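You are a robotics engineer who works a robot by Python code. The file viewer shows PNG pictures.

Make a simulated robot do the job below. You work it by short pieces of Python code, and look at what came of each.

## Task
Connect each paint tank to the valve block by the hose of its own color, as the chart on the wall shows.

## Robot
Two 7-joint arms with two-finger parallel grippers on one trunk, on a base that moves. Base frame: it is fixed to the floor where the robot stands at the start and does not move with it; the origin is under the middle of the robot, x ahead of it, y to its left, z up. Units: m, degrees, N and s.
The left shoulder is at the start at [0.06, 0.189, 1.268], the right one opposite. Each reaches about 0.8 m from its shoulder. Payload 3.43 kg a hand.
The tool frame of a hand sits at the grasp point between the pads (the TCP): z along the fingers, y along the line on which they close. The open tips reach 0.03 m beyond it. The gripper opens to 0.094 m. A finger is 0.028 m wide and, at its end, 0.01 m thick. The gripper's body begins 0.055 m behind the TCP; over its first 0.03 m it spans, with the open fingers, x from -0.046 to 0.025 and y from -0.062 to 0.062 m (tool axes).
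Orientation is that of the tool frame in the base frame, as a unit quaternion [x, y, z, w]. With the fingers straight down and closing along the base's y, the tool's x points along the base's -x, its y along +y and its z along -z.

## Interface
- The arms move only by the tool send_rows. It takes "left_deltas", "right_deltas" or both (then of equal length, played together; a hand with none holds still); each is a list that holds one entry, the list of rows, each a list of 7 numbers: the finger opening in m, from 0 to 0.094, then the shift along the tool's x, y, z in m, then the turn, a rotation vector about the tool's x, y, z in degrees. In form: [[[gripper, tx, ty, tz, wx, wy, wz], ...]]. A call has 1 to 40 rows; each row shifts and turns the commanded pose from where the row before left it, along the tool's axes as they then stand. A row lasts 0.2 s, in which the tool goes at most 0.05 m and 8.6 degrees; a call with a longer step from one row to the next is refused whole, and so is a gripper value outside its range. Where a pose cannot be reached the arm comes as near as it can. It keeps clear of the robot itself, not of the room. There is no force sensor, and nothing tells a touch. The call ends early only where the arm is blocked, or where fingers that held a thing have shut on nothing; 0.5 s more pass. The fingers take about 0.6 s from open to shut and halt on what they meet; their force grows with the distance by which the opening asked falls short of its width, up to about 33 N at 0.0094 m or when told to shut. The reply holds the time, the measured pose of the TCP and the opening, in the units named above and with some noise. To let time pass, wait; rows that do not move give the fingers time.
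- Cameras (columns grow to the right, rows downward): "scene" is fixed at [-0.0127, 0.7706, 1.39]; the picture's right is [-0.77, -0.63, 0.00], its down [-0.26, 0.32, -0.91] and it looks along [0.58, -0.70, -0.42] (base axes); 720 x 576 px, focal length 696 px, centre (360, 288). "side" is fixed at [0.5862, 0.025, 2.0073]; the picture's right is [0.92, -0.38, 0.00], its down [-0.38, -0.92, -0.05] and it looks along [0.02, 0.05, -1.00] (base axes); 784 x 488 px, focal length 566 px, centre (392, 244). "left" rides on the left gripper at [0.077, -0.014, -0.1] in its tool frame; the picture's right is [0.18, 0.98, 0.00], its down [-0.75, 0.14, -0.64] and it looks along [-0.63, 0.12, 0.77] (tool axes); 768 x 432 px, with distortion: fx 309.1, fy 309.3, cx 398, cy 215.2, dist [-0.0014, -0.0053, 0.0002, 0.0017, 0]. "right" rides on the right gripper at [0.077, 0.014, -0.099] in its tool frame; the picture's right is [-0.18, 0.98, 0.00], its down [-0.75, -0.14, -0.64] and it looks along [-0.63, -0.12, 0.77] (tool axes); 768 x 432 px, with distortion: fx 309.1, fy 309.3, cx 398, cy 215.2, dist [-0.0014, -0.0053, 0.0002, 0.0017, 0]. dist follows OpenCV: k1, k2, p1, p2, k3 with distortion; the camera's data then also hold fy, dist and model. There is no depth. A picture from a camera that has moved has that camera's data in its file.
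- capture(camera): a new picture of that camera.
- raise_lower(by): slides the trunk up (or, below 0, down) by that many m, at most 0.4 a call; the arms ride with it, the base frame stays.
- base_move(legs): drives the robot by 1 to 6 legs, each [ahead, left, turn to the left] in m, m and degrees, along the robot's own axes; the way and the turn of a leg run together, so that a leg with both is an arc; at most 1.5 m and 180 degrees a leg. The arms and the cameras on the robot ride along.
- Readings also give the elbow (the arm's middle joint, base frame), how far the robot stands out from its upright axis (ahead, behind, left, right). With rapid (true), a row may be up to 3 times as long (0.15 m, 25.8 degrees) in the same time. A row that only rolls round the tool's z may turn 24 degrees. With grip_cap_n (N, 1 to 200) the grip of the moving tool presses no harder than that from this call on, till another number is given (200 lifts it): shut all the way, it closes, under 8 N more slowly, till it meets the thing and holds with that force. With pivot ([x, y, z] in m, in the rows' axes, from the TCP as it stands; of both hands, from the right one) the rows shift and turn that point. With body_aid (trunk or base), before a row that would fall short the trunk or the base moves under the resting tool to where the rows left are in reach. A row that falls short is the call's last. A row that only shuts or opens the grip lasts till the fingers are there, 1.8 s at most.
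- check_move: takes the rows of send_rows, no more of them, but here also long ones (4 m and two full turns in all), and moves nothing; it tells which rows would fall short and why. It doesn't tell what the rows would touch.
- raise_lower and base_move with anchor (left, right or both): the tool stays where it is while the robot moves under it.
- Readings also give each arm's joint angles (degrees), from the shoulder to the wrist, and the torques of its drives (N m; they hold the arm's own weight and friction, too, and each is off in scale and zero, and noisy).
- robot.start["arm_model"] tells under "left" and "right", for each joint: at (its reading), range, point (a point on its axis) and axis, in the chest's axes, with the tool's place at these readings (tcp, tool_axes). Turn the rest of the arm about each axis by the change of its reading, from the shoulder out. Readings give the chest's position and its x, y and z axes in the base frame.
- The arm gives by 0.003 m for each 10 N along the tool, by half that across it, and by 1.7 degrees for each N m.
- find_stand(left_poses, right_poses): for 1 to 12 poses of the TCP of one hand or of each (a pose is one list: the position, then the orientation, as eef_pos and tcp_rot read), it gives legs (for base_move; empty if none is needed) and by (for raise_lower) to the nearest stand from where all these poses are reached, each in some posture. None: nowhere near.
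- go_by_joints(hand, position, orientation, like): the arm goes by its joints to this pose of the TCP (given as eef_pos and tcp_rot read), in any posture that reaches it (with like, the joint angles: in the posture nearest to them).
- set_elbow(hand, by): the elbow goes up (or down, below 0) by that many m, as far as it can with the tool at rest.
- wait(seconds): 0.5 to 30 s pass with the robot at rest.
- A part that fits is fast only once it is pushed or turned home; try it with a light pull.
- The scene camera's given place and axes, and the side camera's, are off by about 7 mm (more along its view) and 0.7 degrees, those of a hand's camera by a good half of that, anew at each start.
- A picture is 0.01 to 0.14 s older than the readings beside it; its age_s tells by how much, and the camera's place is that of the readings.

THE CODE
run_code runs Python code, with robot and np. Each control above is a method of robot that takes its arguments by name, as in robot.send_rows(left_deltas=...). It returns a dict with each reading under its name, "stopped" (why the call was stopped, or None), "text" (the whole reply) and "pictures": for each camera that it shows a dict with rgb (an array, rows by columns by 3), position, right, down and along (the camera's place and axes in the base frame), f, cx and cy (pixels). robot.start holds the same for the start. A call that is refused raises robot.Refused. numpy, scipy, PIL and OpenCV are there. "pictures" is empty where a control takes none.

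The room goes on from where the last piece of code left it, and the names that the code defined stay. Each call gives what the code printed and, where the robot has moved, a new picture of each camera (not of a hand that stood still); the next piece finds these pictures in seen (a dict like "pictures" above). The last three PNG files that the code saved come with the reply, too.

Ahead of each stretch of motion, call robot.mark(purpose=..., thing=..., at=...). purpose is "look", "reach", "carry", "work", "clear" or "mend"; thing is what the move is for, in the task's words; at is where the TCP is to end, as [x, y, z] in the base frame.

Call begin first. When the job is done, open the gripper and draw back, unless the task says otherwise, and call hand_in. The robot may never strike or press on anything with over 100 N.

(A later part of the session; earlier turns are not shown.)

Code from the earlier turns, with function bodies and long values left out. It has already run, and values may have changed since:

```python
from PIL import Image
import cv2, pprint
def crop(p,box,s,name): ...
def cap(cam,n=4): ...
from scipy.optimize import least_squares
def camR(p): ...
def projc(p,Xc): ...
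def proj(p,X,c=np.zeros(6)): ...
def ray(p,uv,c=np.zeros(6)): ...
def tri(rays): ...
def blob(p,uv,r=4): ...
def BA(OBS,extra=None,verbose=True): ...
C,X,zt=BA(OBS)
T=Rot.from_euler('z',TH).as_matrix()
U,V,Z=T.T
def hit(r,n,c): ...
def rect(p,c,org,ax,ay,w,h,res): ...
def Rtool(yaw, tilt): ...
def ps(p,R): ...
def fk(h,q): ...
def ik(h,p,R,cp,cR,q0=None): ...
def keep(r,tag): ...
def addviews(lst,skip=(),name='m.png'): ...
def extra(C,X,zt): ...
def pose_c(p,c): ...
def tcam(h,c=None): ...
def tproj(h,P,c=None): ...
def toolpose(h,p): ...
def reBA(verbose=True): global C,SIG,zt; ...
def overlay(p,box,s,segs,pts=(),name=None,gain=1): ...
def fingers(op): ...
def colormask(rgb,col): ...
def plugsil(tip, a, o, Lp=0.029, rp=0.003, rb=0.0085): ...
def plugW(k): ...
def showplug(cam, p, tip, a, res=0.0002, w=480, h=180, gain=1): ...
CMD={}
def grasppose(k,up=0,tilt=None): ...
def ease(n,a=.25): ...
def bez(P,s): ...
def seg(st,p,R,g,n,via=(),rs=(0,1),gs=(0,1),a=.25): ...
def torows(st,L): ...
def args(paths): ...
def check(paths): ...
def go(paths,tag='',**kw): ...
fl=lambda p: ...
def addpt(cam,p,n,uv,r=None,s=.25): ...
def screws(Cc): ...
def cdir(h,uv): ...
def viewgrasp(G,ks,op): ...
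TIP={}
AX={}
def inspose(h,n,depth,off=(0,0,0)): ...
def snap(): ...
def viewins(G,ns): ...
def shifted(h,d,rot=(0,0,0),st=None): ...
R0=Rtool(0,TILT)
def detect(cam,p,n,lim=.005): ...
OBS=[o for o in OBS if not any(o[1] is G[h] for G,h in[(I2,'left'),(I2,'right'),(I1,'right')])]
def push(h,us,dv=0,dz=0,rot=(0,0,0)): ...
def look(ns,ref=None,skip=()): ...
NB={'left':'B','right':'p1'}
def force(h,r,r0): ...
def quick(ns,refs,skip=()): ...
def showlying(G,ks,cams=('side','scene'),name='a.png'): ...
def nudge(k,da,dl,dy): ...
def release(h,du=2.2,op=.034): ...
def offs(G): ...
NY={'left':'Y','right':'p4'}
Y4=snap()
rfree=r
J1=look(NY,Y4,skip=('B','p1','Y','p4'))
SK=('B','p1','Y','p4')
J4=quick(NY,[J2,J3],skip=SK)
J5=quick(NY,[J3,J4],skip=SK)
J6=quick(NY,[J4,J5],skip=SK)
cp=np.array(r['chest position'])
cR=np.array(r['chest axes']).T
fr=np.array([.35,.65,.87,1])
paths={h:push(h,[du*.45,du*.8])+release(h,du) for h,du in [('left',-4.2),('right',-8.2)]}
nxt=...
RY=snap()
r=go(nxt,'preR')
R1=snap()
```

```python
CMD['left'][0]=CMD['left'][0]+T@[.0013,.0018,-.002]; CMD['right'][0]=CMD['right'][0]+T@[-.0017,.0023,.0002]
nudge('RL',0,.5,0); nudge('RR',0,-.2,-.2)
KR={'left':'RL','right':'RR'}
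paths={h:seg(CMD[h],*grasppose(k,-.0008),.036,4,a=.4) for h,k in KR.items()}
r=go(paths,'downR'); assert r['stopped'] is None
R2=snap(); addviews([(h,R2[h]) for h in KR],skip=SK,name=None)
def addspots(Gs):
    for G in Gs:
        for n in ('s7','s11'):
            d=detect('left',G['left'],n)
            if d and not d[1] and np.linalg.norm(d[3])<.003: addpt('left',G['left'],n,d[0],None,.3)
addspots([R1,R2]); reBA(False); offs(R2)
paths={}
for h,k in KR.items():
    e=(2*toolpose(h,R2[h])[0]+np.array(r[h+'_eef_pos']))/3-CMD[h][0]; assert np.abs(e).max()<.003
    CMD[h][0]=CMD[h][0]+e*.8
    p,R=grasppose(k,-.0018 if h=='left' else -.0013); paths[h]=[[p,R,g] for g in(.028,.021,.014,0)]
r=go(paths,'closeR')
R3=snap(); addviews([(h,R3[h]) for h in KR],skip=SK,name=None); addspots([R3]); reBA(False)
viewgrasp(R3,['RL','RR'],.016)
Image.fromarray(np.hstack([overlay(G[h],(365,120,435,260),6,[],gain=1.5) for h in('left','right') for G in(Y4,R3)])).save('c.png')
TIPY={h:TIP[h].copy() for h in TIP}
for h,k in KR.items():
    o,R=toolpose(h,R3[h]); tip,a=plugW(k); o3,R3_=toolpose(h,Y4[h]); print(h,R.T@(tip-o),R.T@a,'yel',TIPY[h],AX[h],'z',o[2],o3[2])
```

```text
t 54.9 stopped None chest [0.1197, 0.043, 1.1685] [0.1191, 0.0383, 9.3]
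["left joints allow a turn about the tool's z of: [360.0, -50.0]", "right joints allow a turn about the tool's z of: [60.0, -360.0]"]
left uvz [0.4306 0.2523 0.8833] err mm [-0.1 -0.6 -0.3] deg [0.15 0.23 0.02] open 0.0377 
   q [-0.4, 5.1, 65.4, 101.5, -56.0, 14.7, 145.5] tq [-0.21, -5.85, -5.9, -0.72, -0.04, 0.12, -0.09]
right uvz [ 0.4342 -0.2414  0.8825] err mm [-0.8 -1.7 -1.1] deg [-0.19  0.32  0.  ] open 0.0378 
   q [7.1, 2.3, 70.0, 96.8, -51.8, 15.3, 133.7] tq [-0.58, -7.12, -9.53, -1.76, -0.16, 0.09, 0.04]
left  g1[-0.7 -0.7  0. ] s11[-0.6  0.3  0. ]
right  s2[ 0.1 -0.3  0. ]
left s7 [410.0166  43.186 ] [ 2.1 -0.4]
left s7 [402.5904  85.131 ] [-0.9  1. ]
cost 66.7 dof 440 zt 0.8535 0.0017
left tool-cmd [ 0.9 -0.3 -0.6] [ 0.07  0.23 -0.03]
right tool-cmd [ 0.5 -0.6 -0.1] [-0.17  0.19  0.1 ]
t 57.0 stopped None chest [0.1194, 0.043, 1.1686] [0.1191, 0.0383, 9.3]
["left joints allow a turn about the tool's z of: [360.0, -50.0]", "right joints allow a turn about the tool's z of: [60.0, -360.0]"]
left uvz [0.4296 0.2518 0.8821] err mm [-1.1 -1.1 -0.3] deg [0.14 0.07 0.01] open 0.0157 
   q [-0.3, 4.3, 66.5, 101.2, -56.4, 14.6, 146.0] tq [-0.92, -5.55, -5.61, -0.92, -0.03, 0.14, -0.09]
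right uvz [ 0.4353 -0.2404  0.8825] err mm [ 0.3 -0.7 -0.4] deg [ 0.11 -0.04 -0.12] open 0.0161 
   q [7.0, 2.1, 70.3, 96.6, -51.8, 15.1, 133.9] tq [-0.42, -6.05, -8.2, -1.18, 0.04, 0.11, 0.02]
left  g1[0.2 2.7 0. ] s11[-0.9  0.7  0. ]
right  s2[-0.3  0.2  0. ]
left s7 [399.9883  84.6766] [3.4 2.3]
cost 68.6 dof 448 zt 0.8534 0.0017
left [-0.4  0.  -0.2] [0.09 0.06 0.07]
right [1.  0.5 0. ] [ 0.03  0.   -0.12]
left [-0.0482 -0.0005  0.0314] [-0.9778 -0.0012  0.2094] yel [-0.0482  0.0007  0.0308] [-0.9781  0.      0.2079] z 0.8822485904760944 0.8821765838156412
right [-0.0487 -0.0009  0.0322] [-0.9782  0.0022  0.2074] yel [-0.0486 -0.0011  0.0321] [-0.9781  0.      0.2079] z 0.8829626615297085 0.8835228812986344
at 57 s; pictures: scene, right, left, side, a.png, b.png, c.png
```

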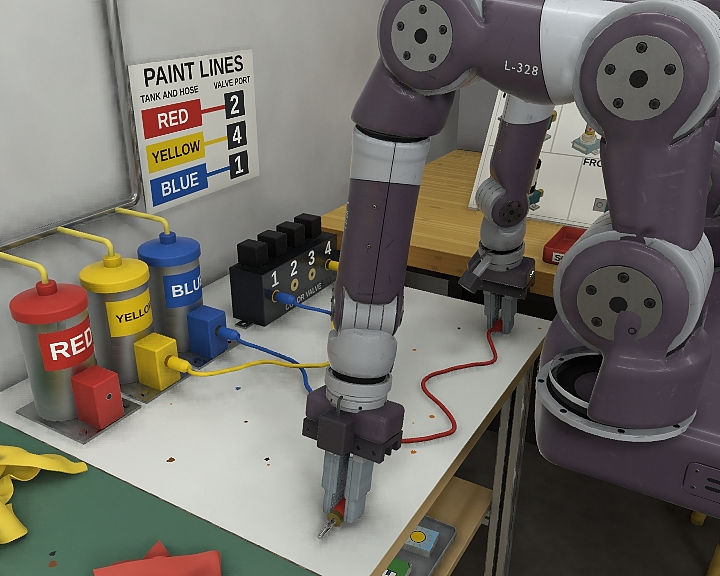

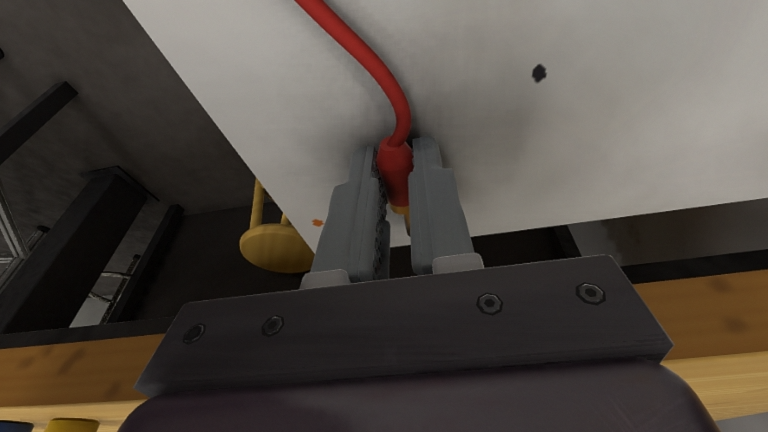

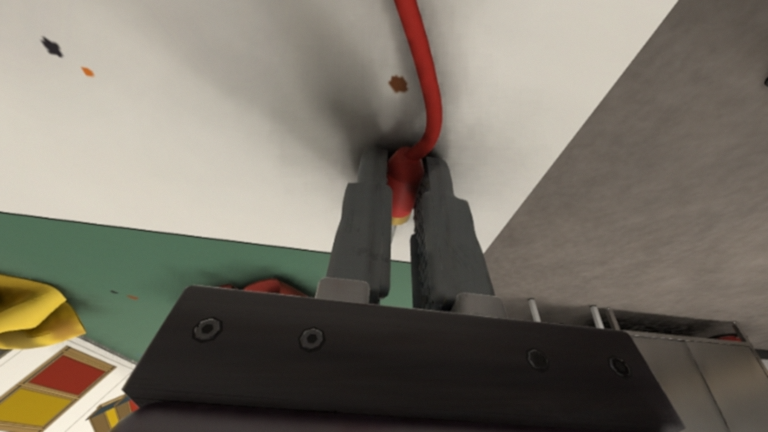

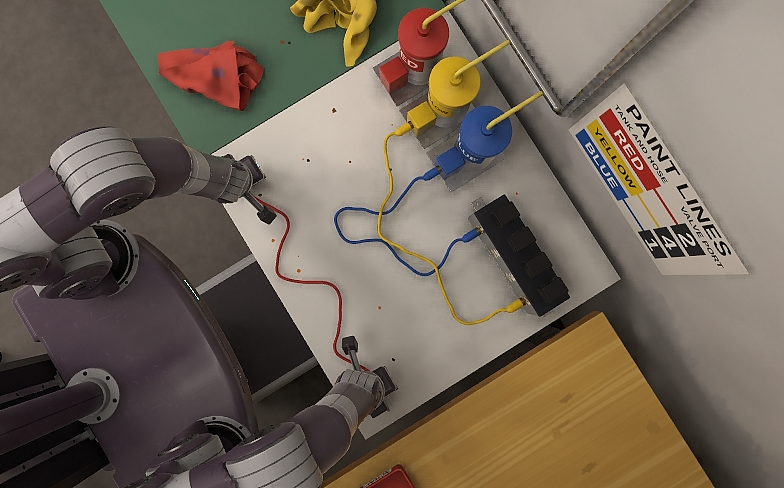

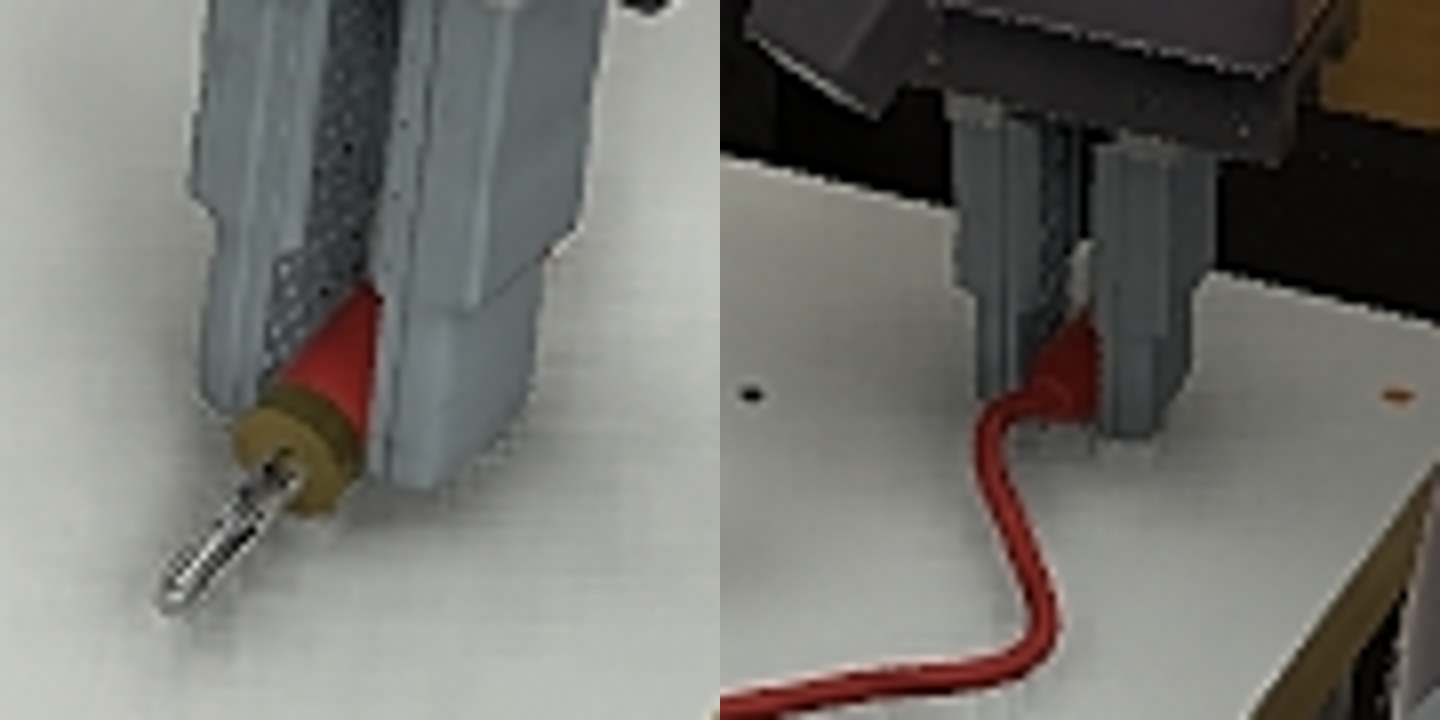

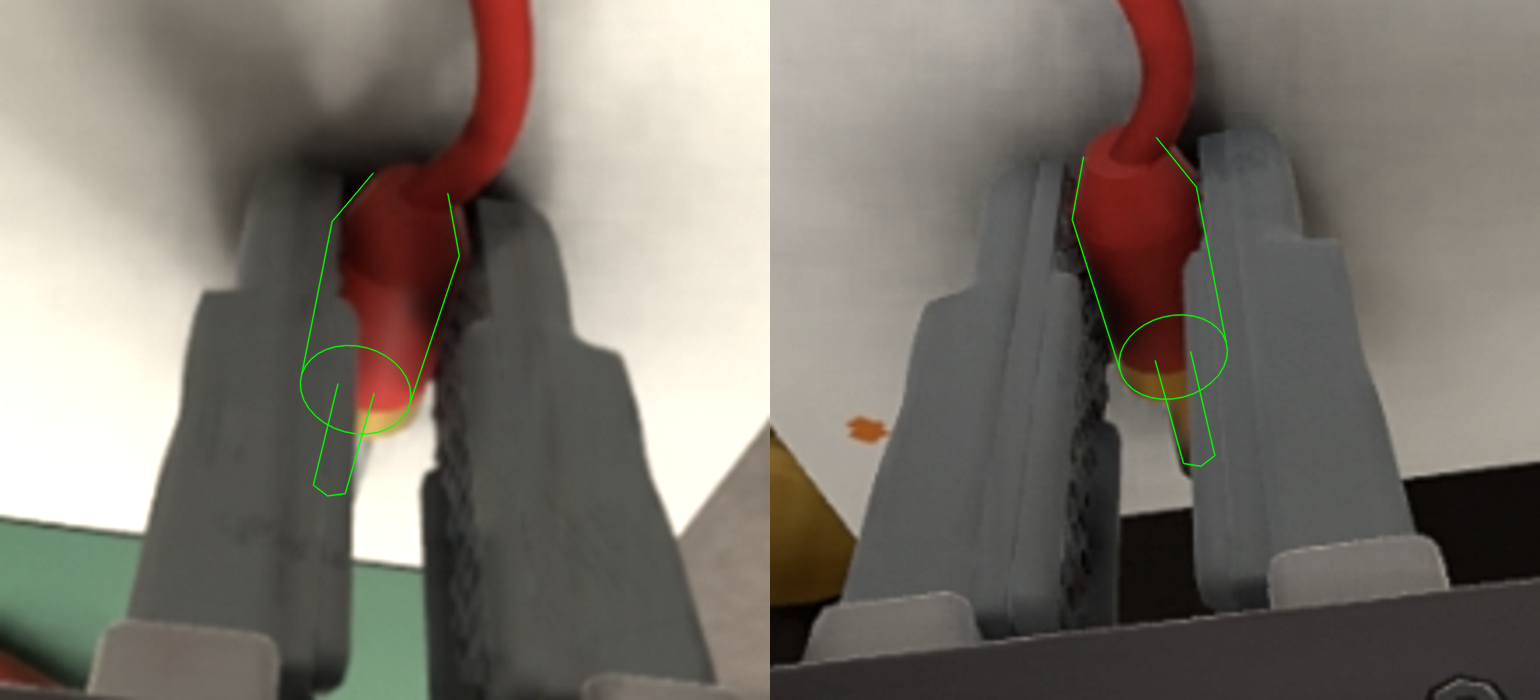

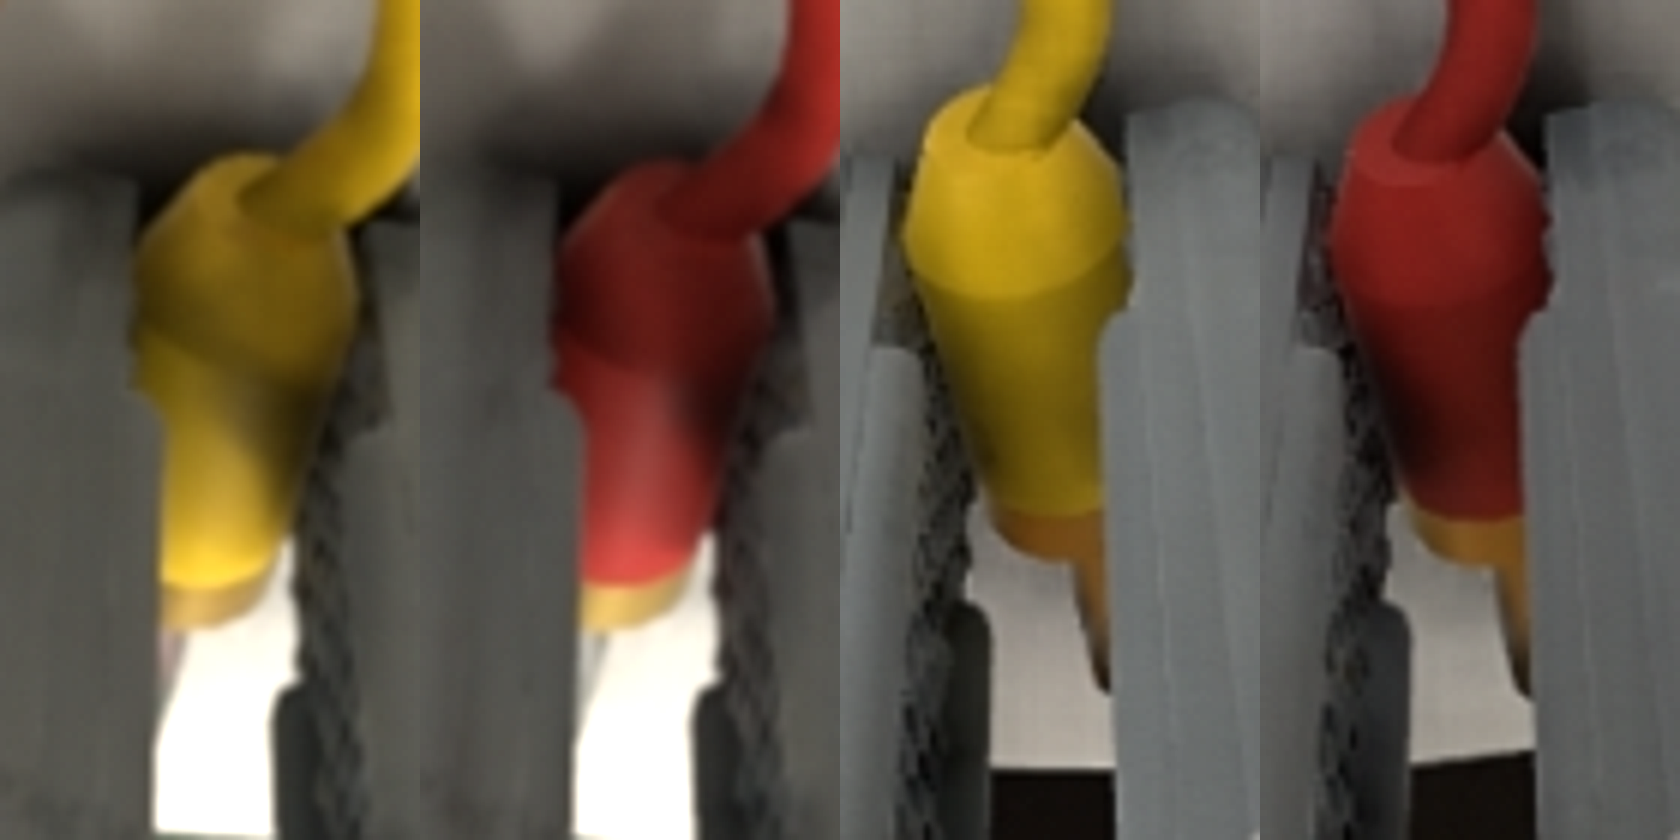

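```python
TIP['left']=TIPY['left']+R0.T@T@np.array([.1,.1,.2])*1e-3; TIP['right']=TIPY['right']+R0.T@T@np.array([.1,.2,.4])*1e-3
NR={'left':'R','right':'p2'}
def ease(n,a=.25):
    t=(np.arange(n)+.5)/n; v=np.minimum(1,np.minimum(t,1-t)/a+.04); return np.cumsum(v)/v.sum()
paths={}
for h,n in NR.items():
    s=1 if h=='left' else -1
    p,R=inspose(h,n,-.005,(.001,.001,.0005) if h=='left' else (.0003,.001,.001)); p,R,_=shifted(h,(0,0,0),(0,-.3 if h=='left' else -.1,0),st=[p,R,0])
    paths[h]=seg(CMD[h],p,R,0,27,via=[CMD[h][0]+Z*.125+U*.04-s*V*.035,p-U*.06+Z*.10],rs=(.12,.85),a=.33)
print(np.array([x[0]@T for x in paths['right']]))
check({h:paths[h]+[[*inspose(h,n,.04),0]] for h,n in NR.items()})
robot.mark(purpose='carry',thing='red hose',at=fl(paths['left'][-1][0]))
r=go(paths,'carryR'); rfree=r
SK=('B','p1','Y','p4','R','p2')
K1=look(NR,R3,skip=SK)
```

```text
[[ 0.4356 -0.2392  0.8848]
 [ 0.437  -0.238   0.8889]
 [ 0.4394 -0.2361  0.895 ]
 [ 0.443  -0.2335  0.9029]
 [ 0.4481 -0.2301  0.9124]
 [ 0.455  -0.2257  0.9231]
 [ 0.4641 -0.2205  0.9346]
 [ 0.4758 -0.2142  0.9463]
 [ 0.4902 -0.2069  0.9577]
 [ 0.506  -0.1995  0.9673]
 [ 0.5227 -0.192   0.975 ]
 [ 0.5403 -0.1845  0.9808]
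 [ 0.5583 -0.1772  0.9847]
 [ 0.5766 -0.1702  0.9867]
 [ 0.595  -0.1635  0.9867]
 [ 0.6132 -0.1572  0.9849]
 [ 0.631  -0.1515  0.9812]
 [ 0.6481 -0.1464  0.9755]
 [ 0.6642 -0.1421  0.968 ]
 [ 0.6776 -0.139   0.9598]
 [ 0.6885 -0.1368  0.9514]
 [ 0.6971 -0.1354  0.9433]
 [ 0.7037 -0.1345  0.936 ]
 [ 0.7085 -0.1341  0.9298]
 [ 0.7119 -0.1339  0.925 ]
 [ 0.714  -0.1339  0.9217]
 [ 0.7149 -0.1339  0.9202]]
left_deltas 28 0.0441 6.55
right_deltas 28 0.0448 6.57
every row is in reach
t 62.8 stopped None chest [0.1206, 0.0429, 1.1737] [0.1191, 0.0383, 9.3]
["left joints allow a turn about the tool's z of: [160.0, -180.0]", "right joints allow a turn about the tool's z of: [160.0, -170.0]"]
left uvz [0.715  0.2711 0.919 ] err mm [-0.4 -1.3  0.6] deg [0.06 0.31 0.05] open 0.0157 
   q [7.1, 55.9, 6.7, 77.2, 2.9, 28.0, -9.5] tq [-0.17, -11.18, -7.66, -3.23, 0.08, -0.19, -0.2]
right uvz [ 0.7149 -0.1358  0.9208] err mm [-0.  -1.9  0.6] deg [-0.27  0.14 -0.1 ] open 0.0161 
   q [-3.8, 51.0, 16.5, 71.3, -2.0, 29.0, 5.5] tq [-0.03, -13.74, -13.56, -3.48, -0.05, -0.2, -0.05]
left  s10[ 0.9 -0.1  0. ]
right 
cost 69.0 dof 450 zt 0.8535 0.0017
left tool-cmd [-1.2  0.1  1. ] [0.07 0.27 0.08] tip-hole [-5.3  1.2  1.2]
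right tool-cmd [ 1.3 -0.2  0.4] [-0.15 -0.08  0.  ] tip-hole [-3.4  0.7  1.5]
at 63 s; pictures: scene, right, left, side, a.png, b.png, c.png
```

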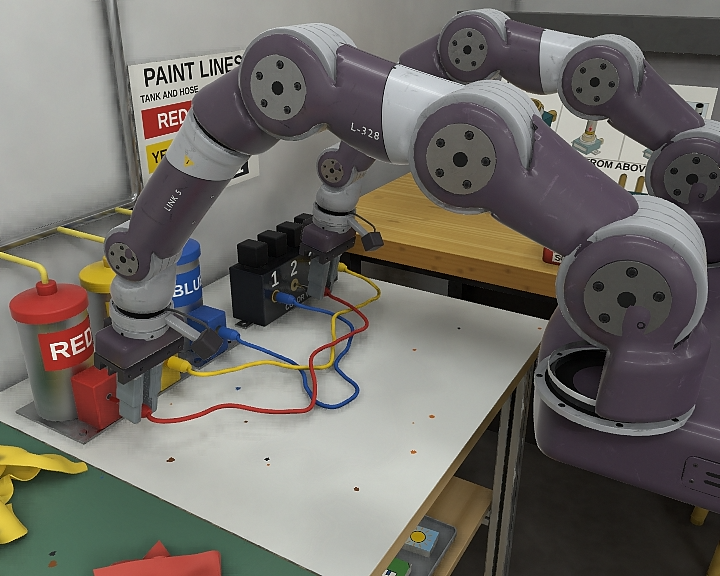

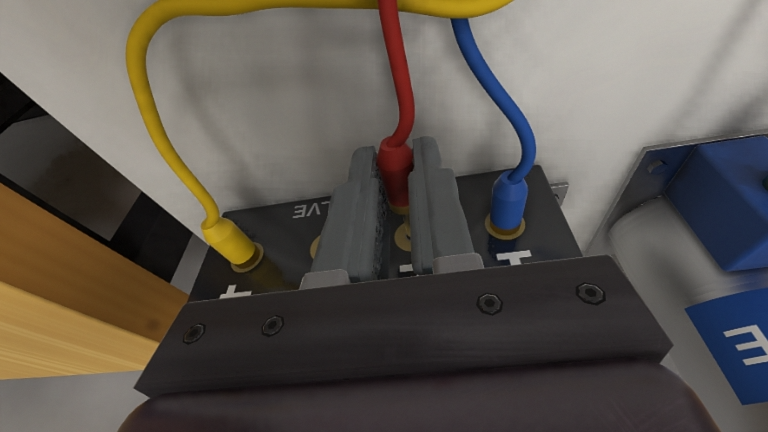

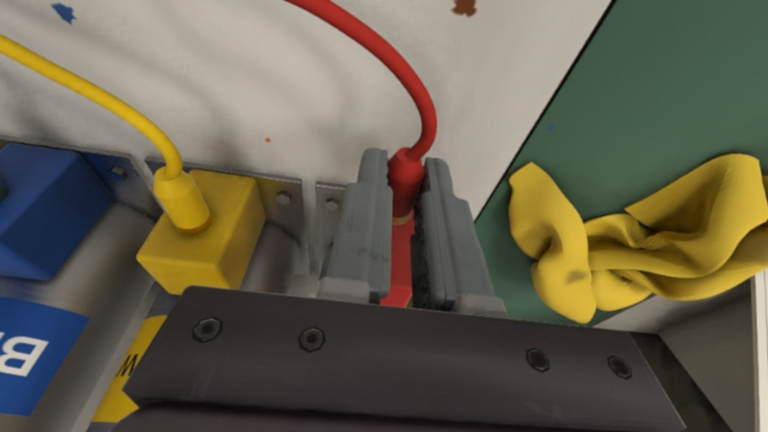

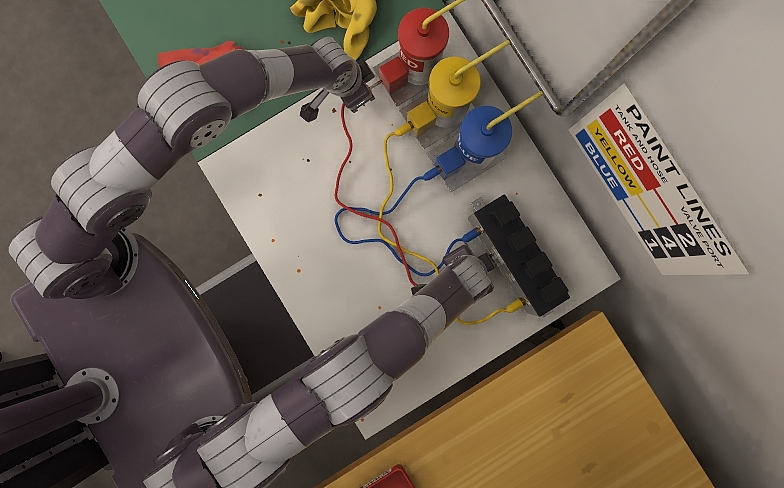

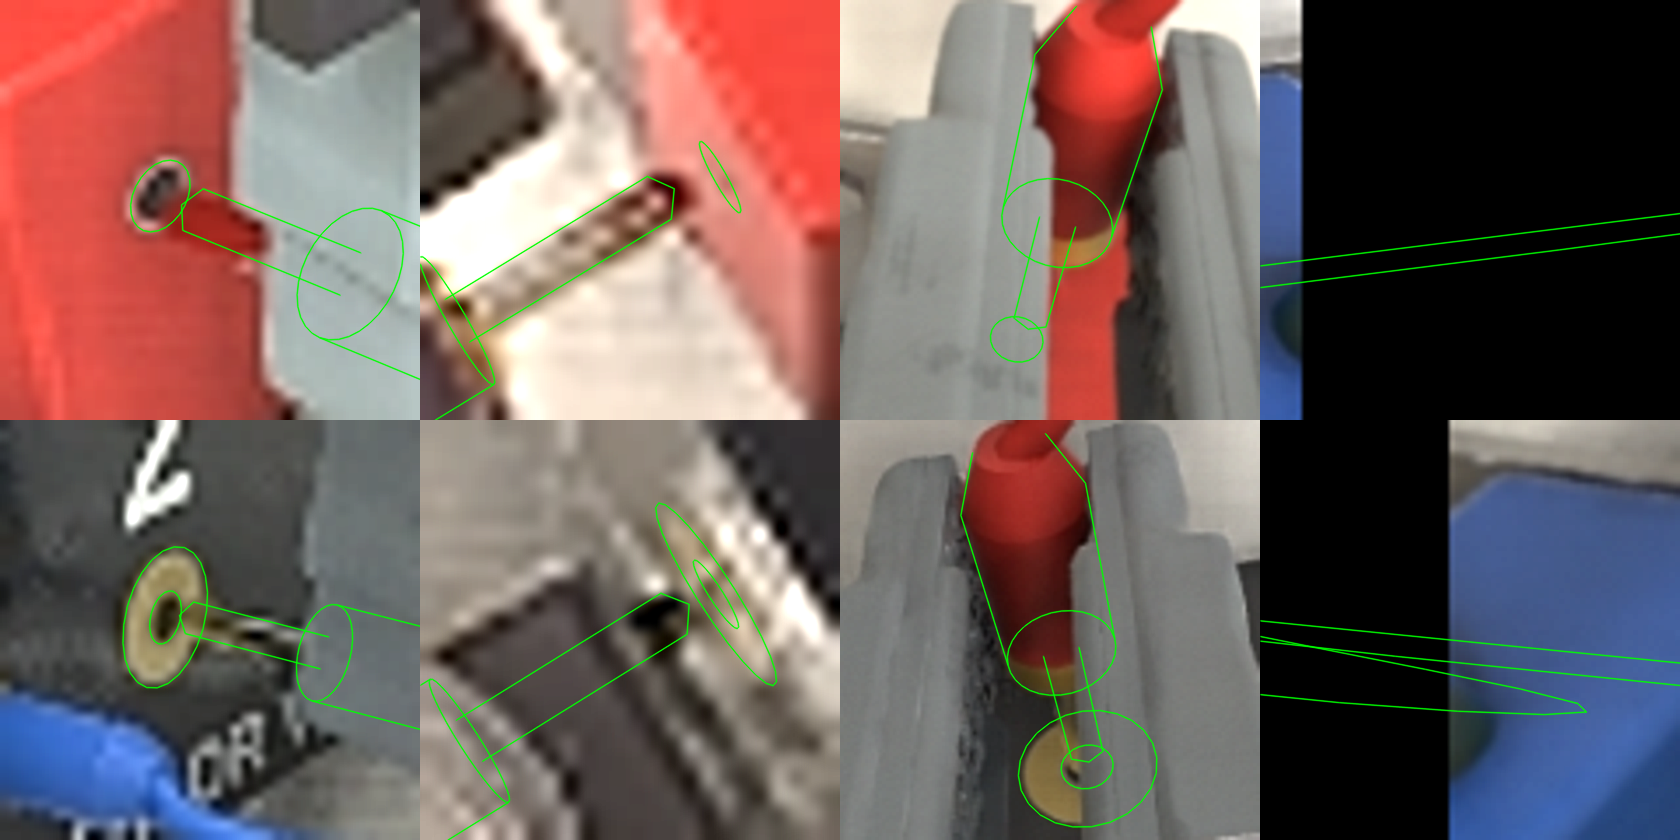

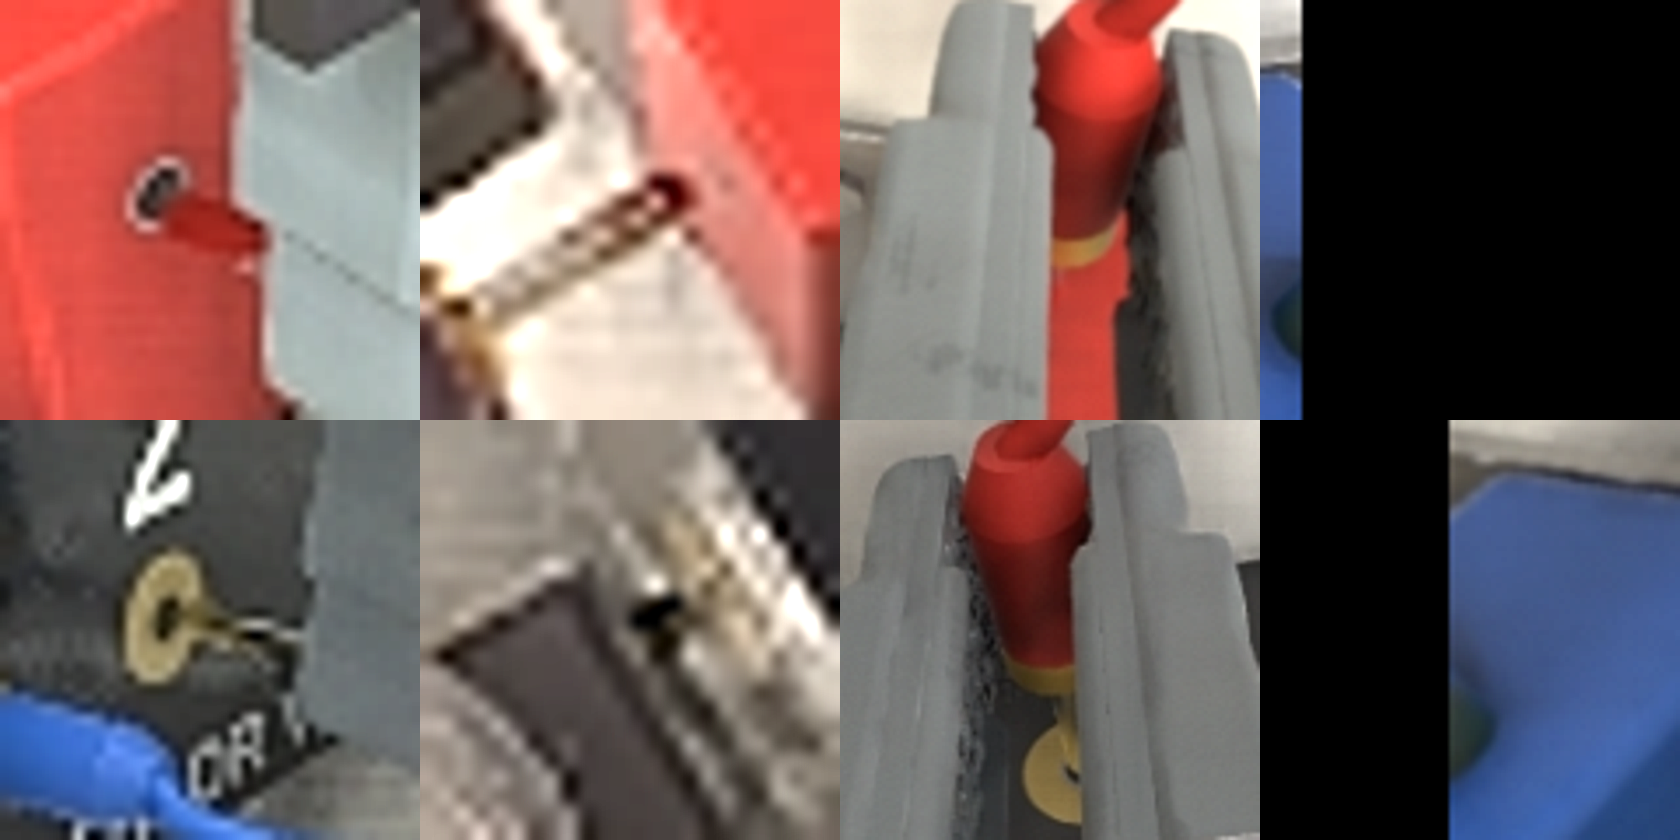

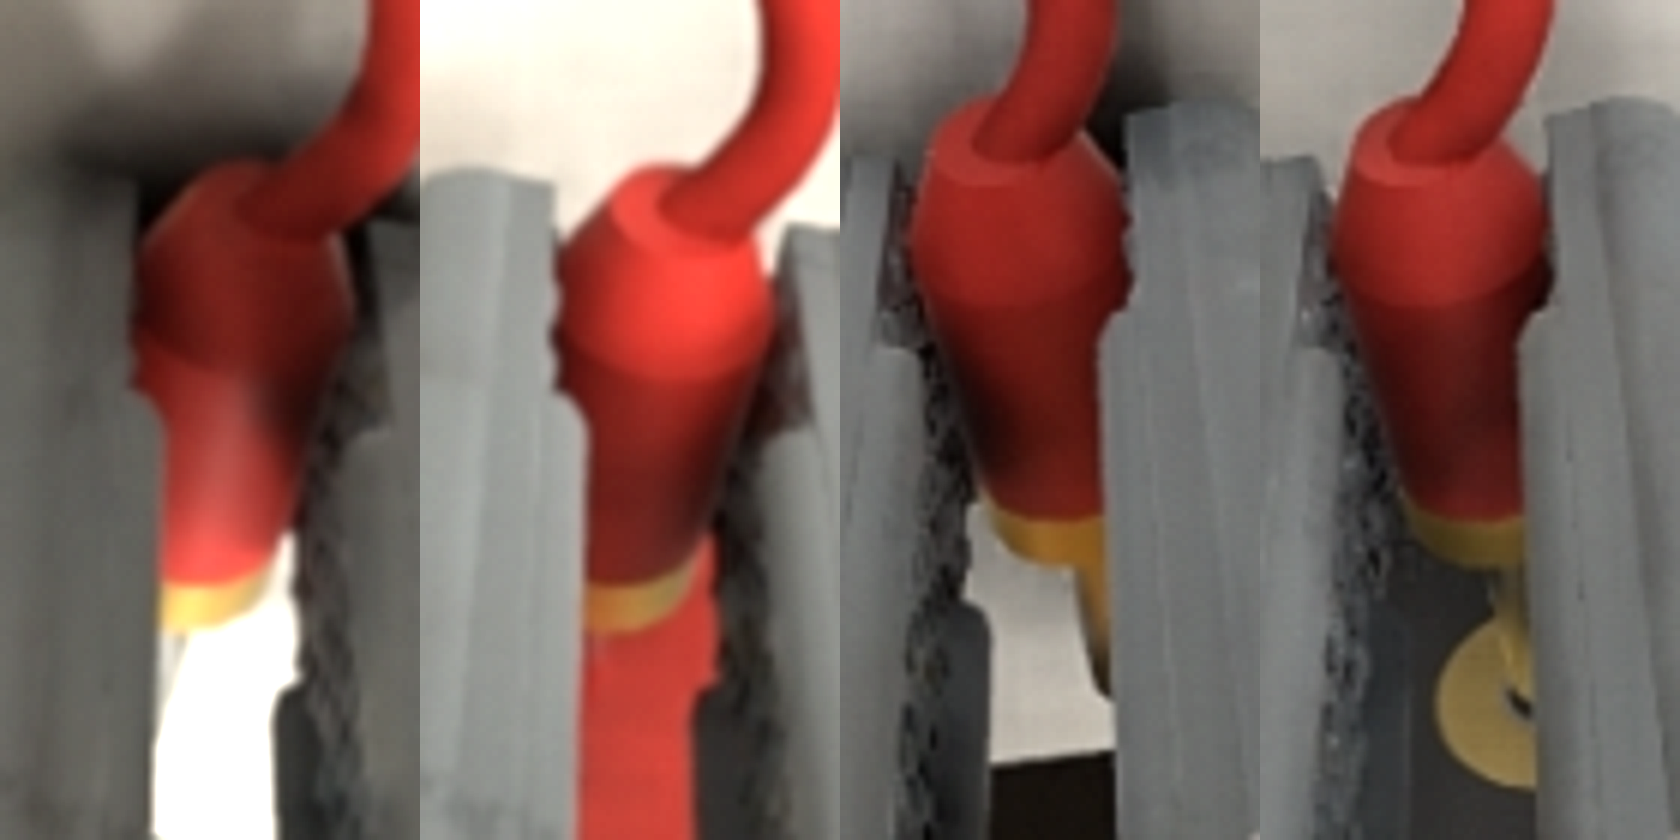

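```python
def ringfit(cam,p,n,rad=.011):
    c=X[n].copy(); th=np.radians(np.arange(0,360,4)); rs=np.arange(.0085,.0140,.0001)
    for it in range(3):
        pts=[]
        for t in th:
            d=np.cos(t)*V+np.sin(t)*Z; uv=proj(p,c+rs[:,None]*d,C[cam])-.5
            w=cv2.remap(p['rgb'].astype('f4'),uv[None,:,0].astype('f4'),uv[None,:,1].astype('f4'),cv2.INTER_LINEAR)[0]
            L=w.sum(1); g=np.gradient(L); i=g.argmin()
            if i<8 or i>len(rs)-9: continue
            a,b=w[i-8],w[i+8]
            if not(a[0]>a[1]>a[2]+10 and a[2]>.25*a[0] and np.ptp(b)<14 and a.sum()>b.sum()+40): continue
            m=(L[i-8]+L[i+8])/2; j=i-8+np.argmax(L[i-8:i+9]<m); rr=rs[j-1]+1e-4*(L[j-1]-m)/(L[j-1]-L[j]); pts.append([rr*np.cos(t),rr*np.sin(t)])
        pts=np.array(pts); s=least_squares(lambda x:(np.linalg.norm(pts-x,axis=1)-rad)*1e3,[0,0],loss='cauchy',f_scale=.15,x_scale=1e-3)
        c=c+s.x[0]*V+s.x[1]*Z
    print(cam,n,len(pts),np.round((c-X[n])@T*1e3,2),'res',np.median(s.fun).round(2),np.median(np.abs(s.fun)).round(2))
    return proj(p,c,C[cam])[0]
for n in ('p1','p2','p3','p4'): uv=ringfit('right',J1['right'],n)
for n in ('p1','p2','p4'): OBS.append(('right',K1['right'],n,ringfit('right',K1['right'],n),.25))
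for n in ('s8','s9'):
    d=detect('left',K1['left'],n)
    if d: addpt('left',K1['left'],n,d[0],None,.3)
reBA(False); viewins(K1,NR)
Image.fromarray(np.hstack([overlay(G['left'],(130,140,380,300),3.3,[],gain=1.3) for G in(J1,K1)])).save('c.png')
# shift of the neighbour tank's block between the yellow and the red approach
a=cv2.cvtColor(J1['left']['rgb'],cv2.COLOR_RGB2GRAY).astype('f4'); b=cv2.cvtColor(K1['left']['rgb'],cv2.COLOR_RGB2GRAY).astype('f4')
W=np.eye(2,3,dtype='f4'); print(cv2.findTransformECC(a[168:215,268:342],b[168:215,268:342],W,cv2.MOTION_TRANSLATION)[1])
P=hit(ray(J1['left'],(305,192),C['left']),Z,zt+.003); print('model shift',proj(K1['left'],P+X['R']-X['Y'],C['left'])[0]-(305,192))
```

```text
right p1 52 [ 0.   -0.17  0.21] res 0.05 0.06
right p2 74 [-0.   -0.05  0.03] res 0.08 0.08
right p3 86 [-0.    0.02  0.  ] res 0.02 0.03
right p4 39 [ 0.   -0.09 -0.04] res 0.01 0.05
right p1 56 [ 0.   -0.23  0.49] res 0.01 0.03
right p2 37 [ 0.   -0.09  0.3 ] res 0.0 0.05
right p4 28 [0.   0.27 0.15] res 0.01 0.05
cost 69.5 dof 456 zt 0.8535 0.0017
left tool-cmd [-1.2  0.1  1. ] [0.07 0.27 0.08] tip-hole [-5.3  1.2  1.2]
right tool-cmd [ 0.9 -0.2  0.4] [-0.19 -0.07  0.02] tip-hole [-3.8  0.8  1.4]
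[[ 1.      0.      0.7058]
 [ 0.      1.     -1.1678]]
model shift [-0.2777 -1.6421]
at 63 s; pictures: a.png, b.png, c.png
```

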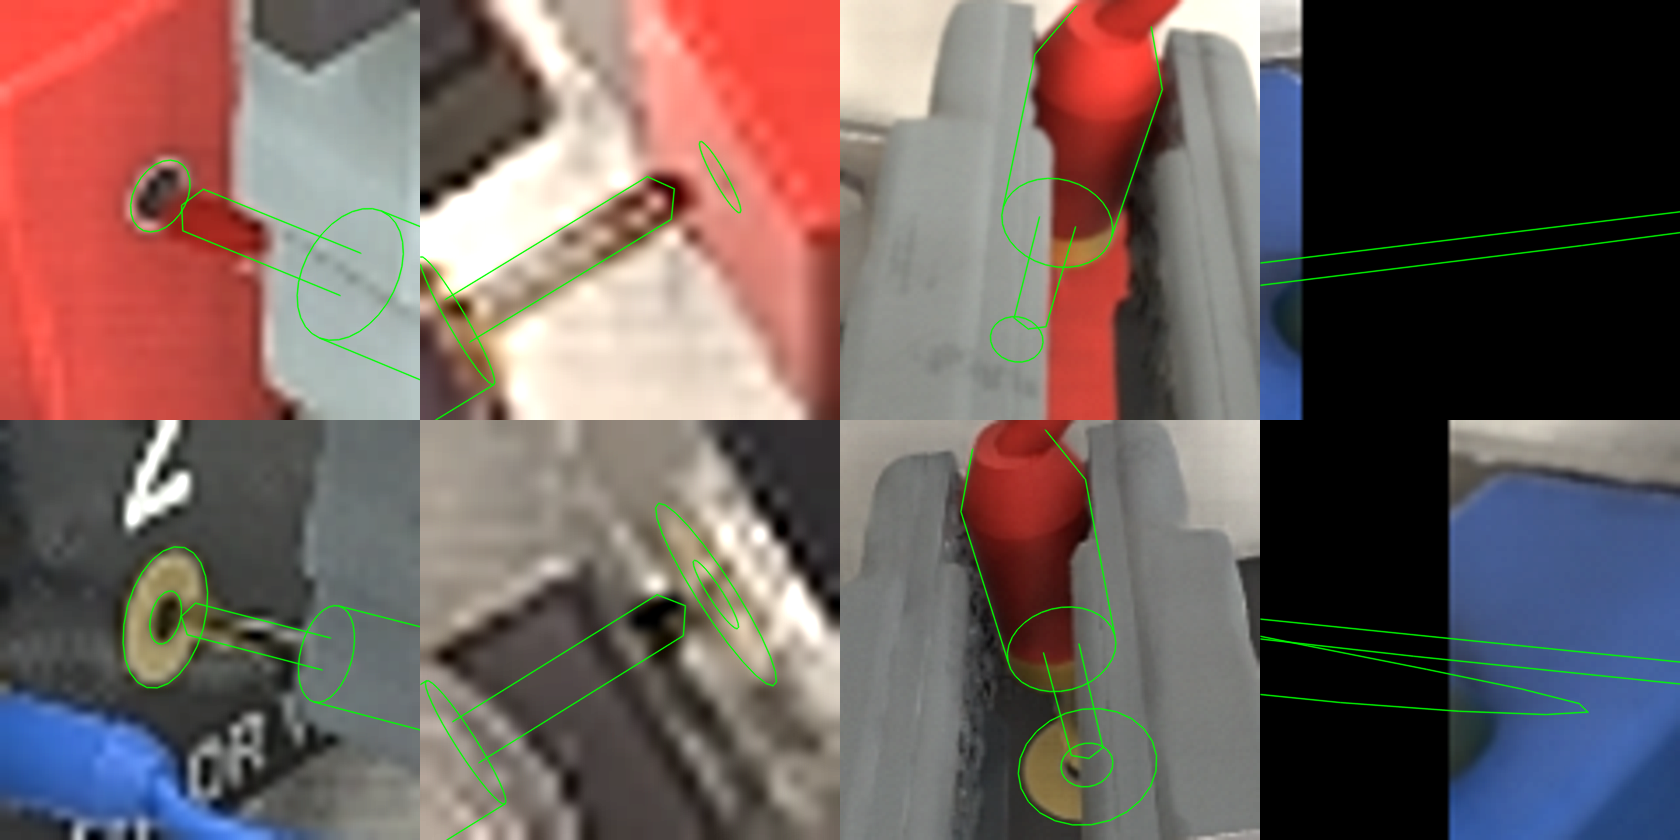

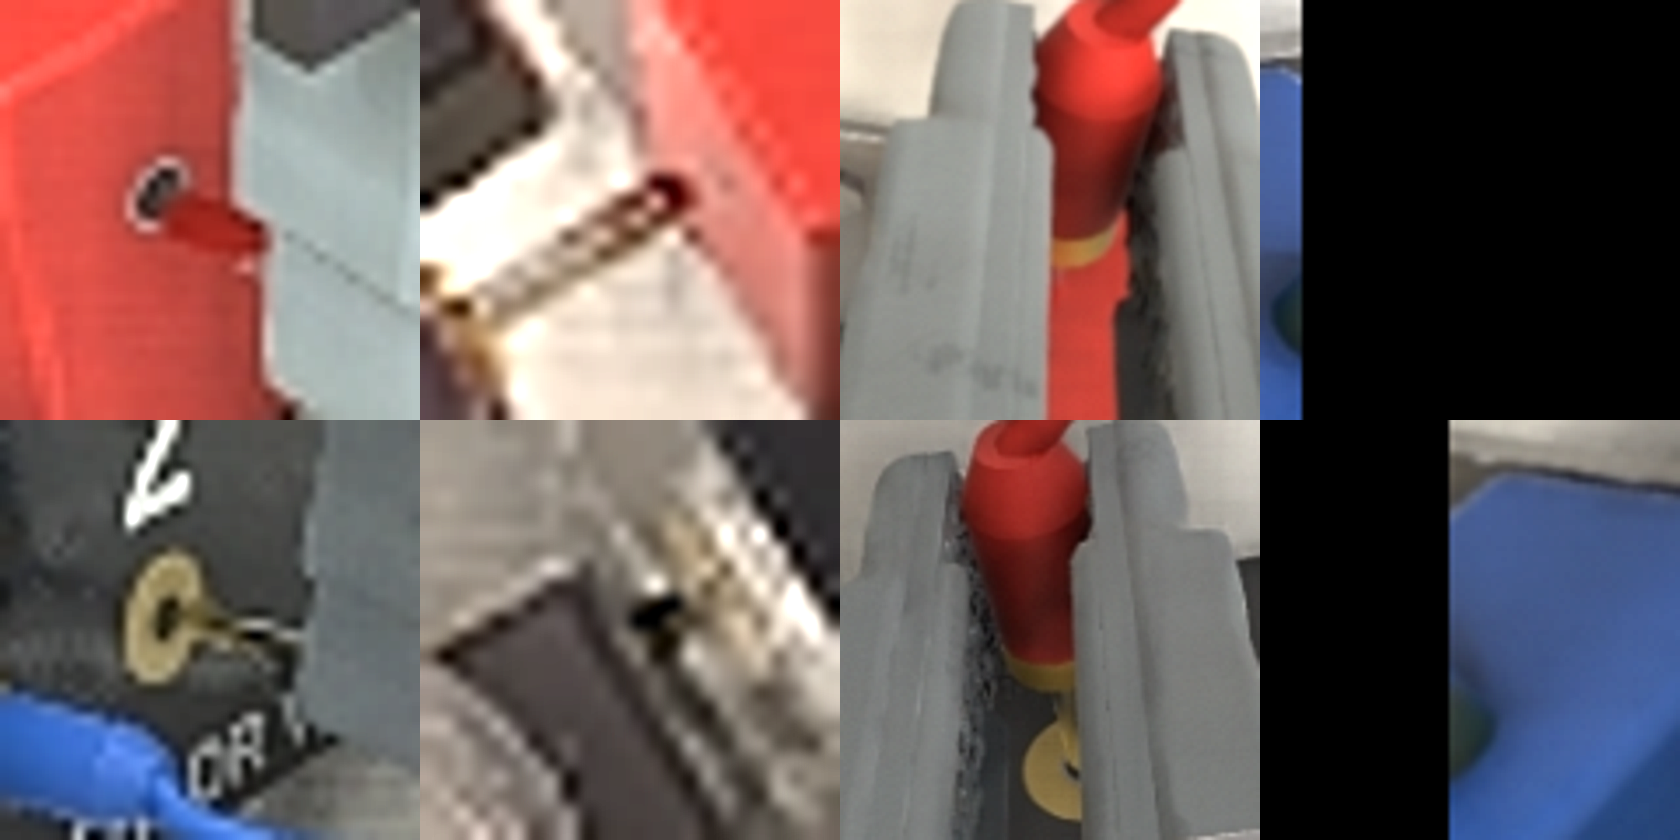

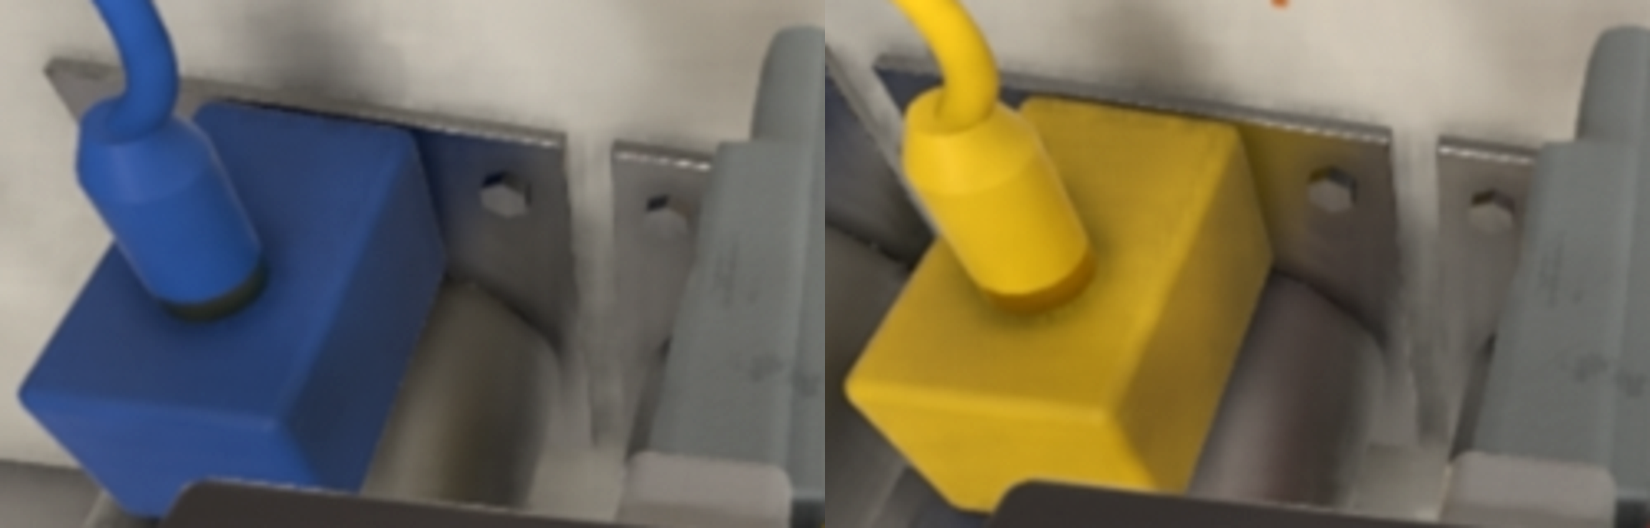

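```python
robot.mark(purpose='work',thing='red hose into red tank and valve port 2',at=fl(inspose('left','R',.0295)[0]))
r=go({'left':push('left',[1,2.7,4.5,6.5,9.5,13],-.8,-.6),'right':push('right',[.6,2,3.6,5.6,8.6,12.2],-.9,-1.1)},'in1R')
print([force(h,r,rfree) for h in NB])
def mark_more(G,ports=('p1','p3','p4')):
    for n in ports:
        try:
            if not any(o[1] is G['right'] and o[2]==n for o in OBS): OBS.append(('right',G['right'],n,ringfit('right',G['right'],n),.25))
        except Exception as e: print(n,'no ring')
K2=snap(); addviews([(h,K2[h]) for h in NR],skip=SK,name=None); mark_more(K2); reBA(False); viewins(K2,NR)
Image.fromarray(np.hstack([overlay(g[h],(365,120,435,260),6,[],gain=1.8) for h in NR for g in(K1,K2)])).save('c.png')
```

```text
t 64.6 stopped None chest [0.1204, 0.0427, 1.1738] [0.119, 0.0383, 9.3]
["left joints allow a turn about the tool's z of: [160.0, -180.0]", "right joints allow a turn about the tool's z of: [160.0, -170.0]"]
left uvz [0.7268 0.2707 0.9177] err mm [-1.6 -0.9 -0.1] deg [ 0.24 -0.04  0.19] open 0.0157 
   q [6.8, 58.2, 5.6, 73.9, 2.5, 29.9, -8.7] tq [-0.84, -10.74, -7.04, -2.95, 0.16, -0.27, -0.22]
right uvz [ 0.7276 -0.1356  0.9184] err mm [ 0.6 -0.9 -0.7] deg [-0.27  0.25  0.02] open 0.0161 
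   q [-3.6, 54.0, 14.7, 67.5, -1.8, 31.8, 5.1] tq [-0.07, -15.8, -14.76, -3.96, -0.14, -0.66, -0.01]
[array([ 1.1, -1. , -1.9]), array([ 1.5, -0. ,  1.3])]
left  s10[-0.1 -0.6  0. ]
right 
right p1 57 [-0.   -0.18  0.79] res 0.03 0.04
right p3 43 [ 0.   -0.26  0.55] res 0.02 0.04
right p4 36 [-0.   -0.16  0.72] res 0.05 0.05
cost 70.5 dof 464 zt 0.8536 0.0017
left tool-cmd [-0.8 -0.9  0.1] [0.03 0.1  0.21] tip-hole [ 8.1 -0.4 -0.3]
right tool-cmd [0.9 0.3 0.5] [-0.14  0.2  -0.02] tip-hole [8.4 0.3 0. ]
at 65 s; pictures: scene, right, left, side, a.png, b.png, c.png
```

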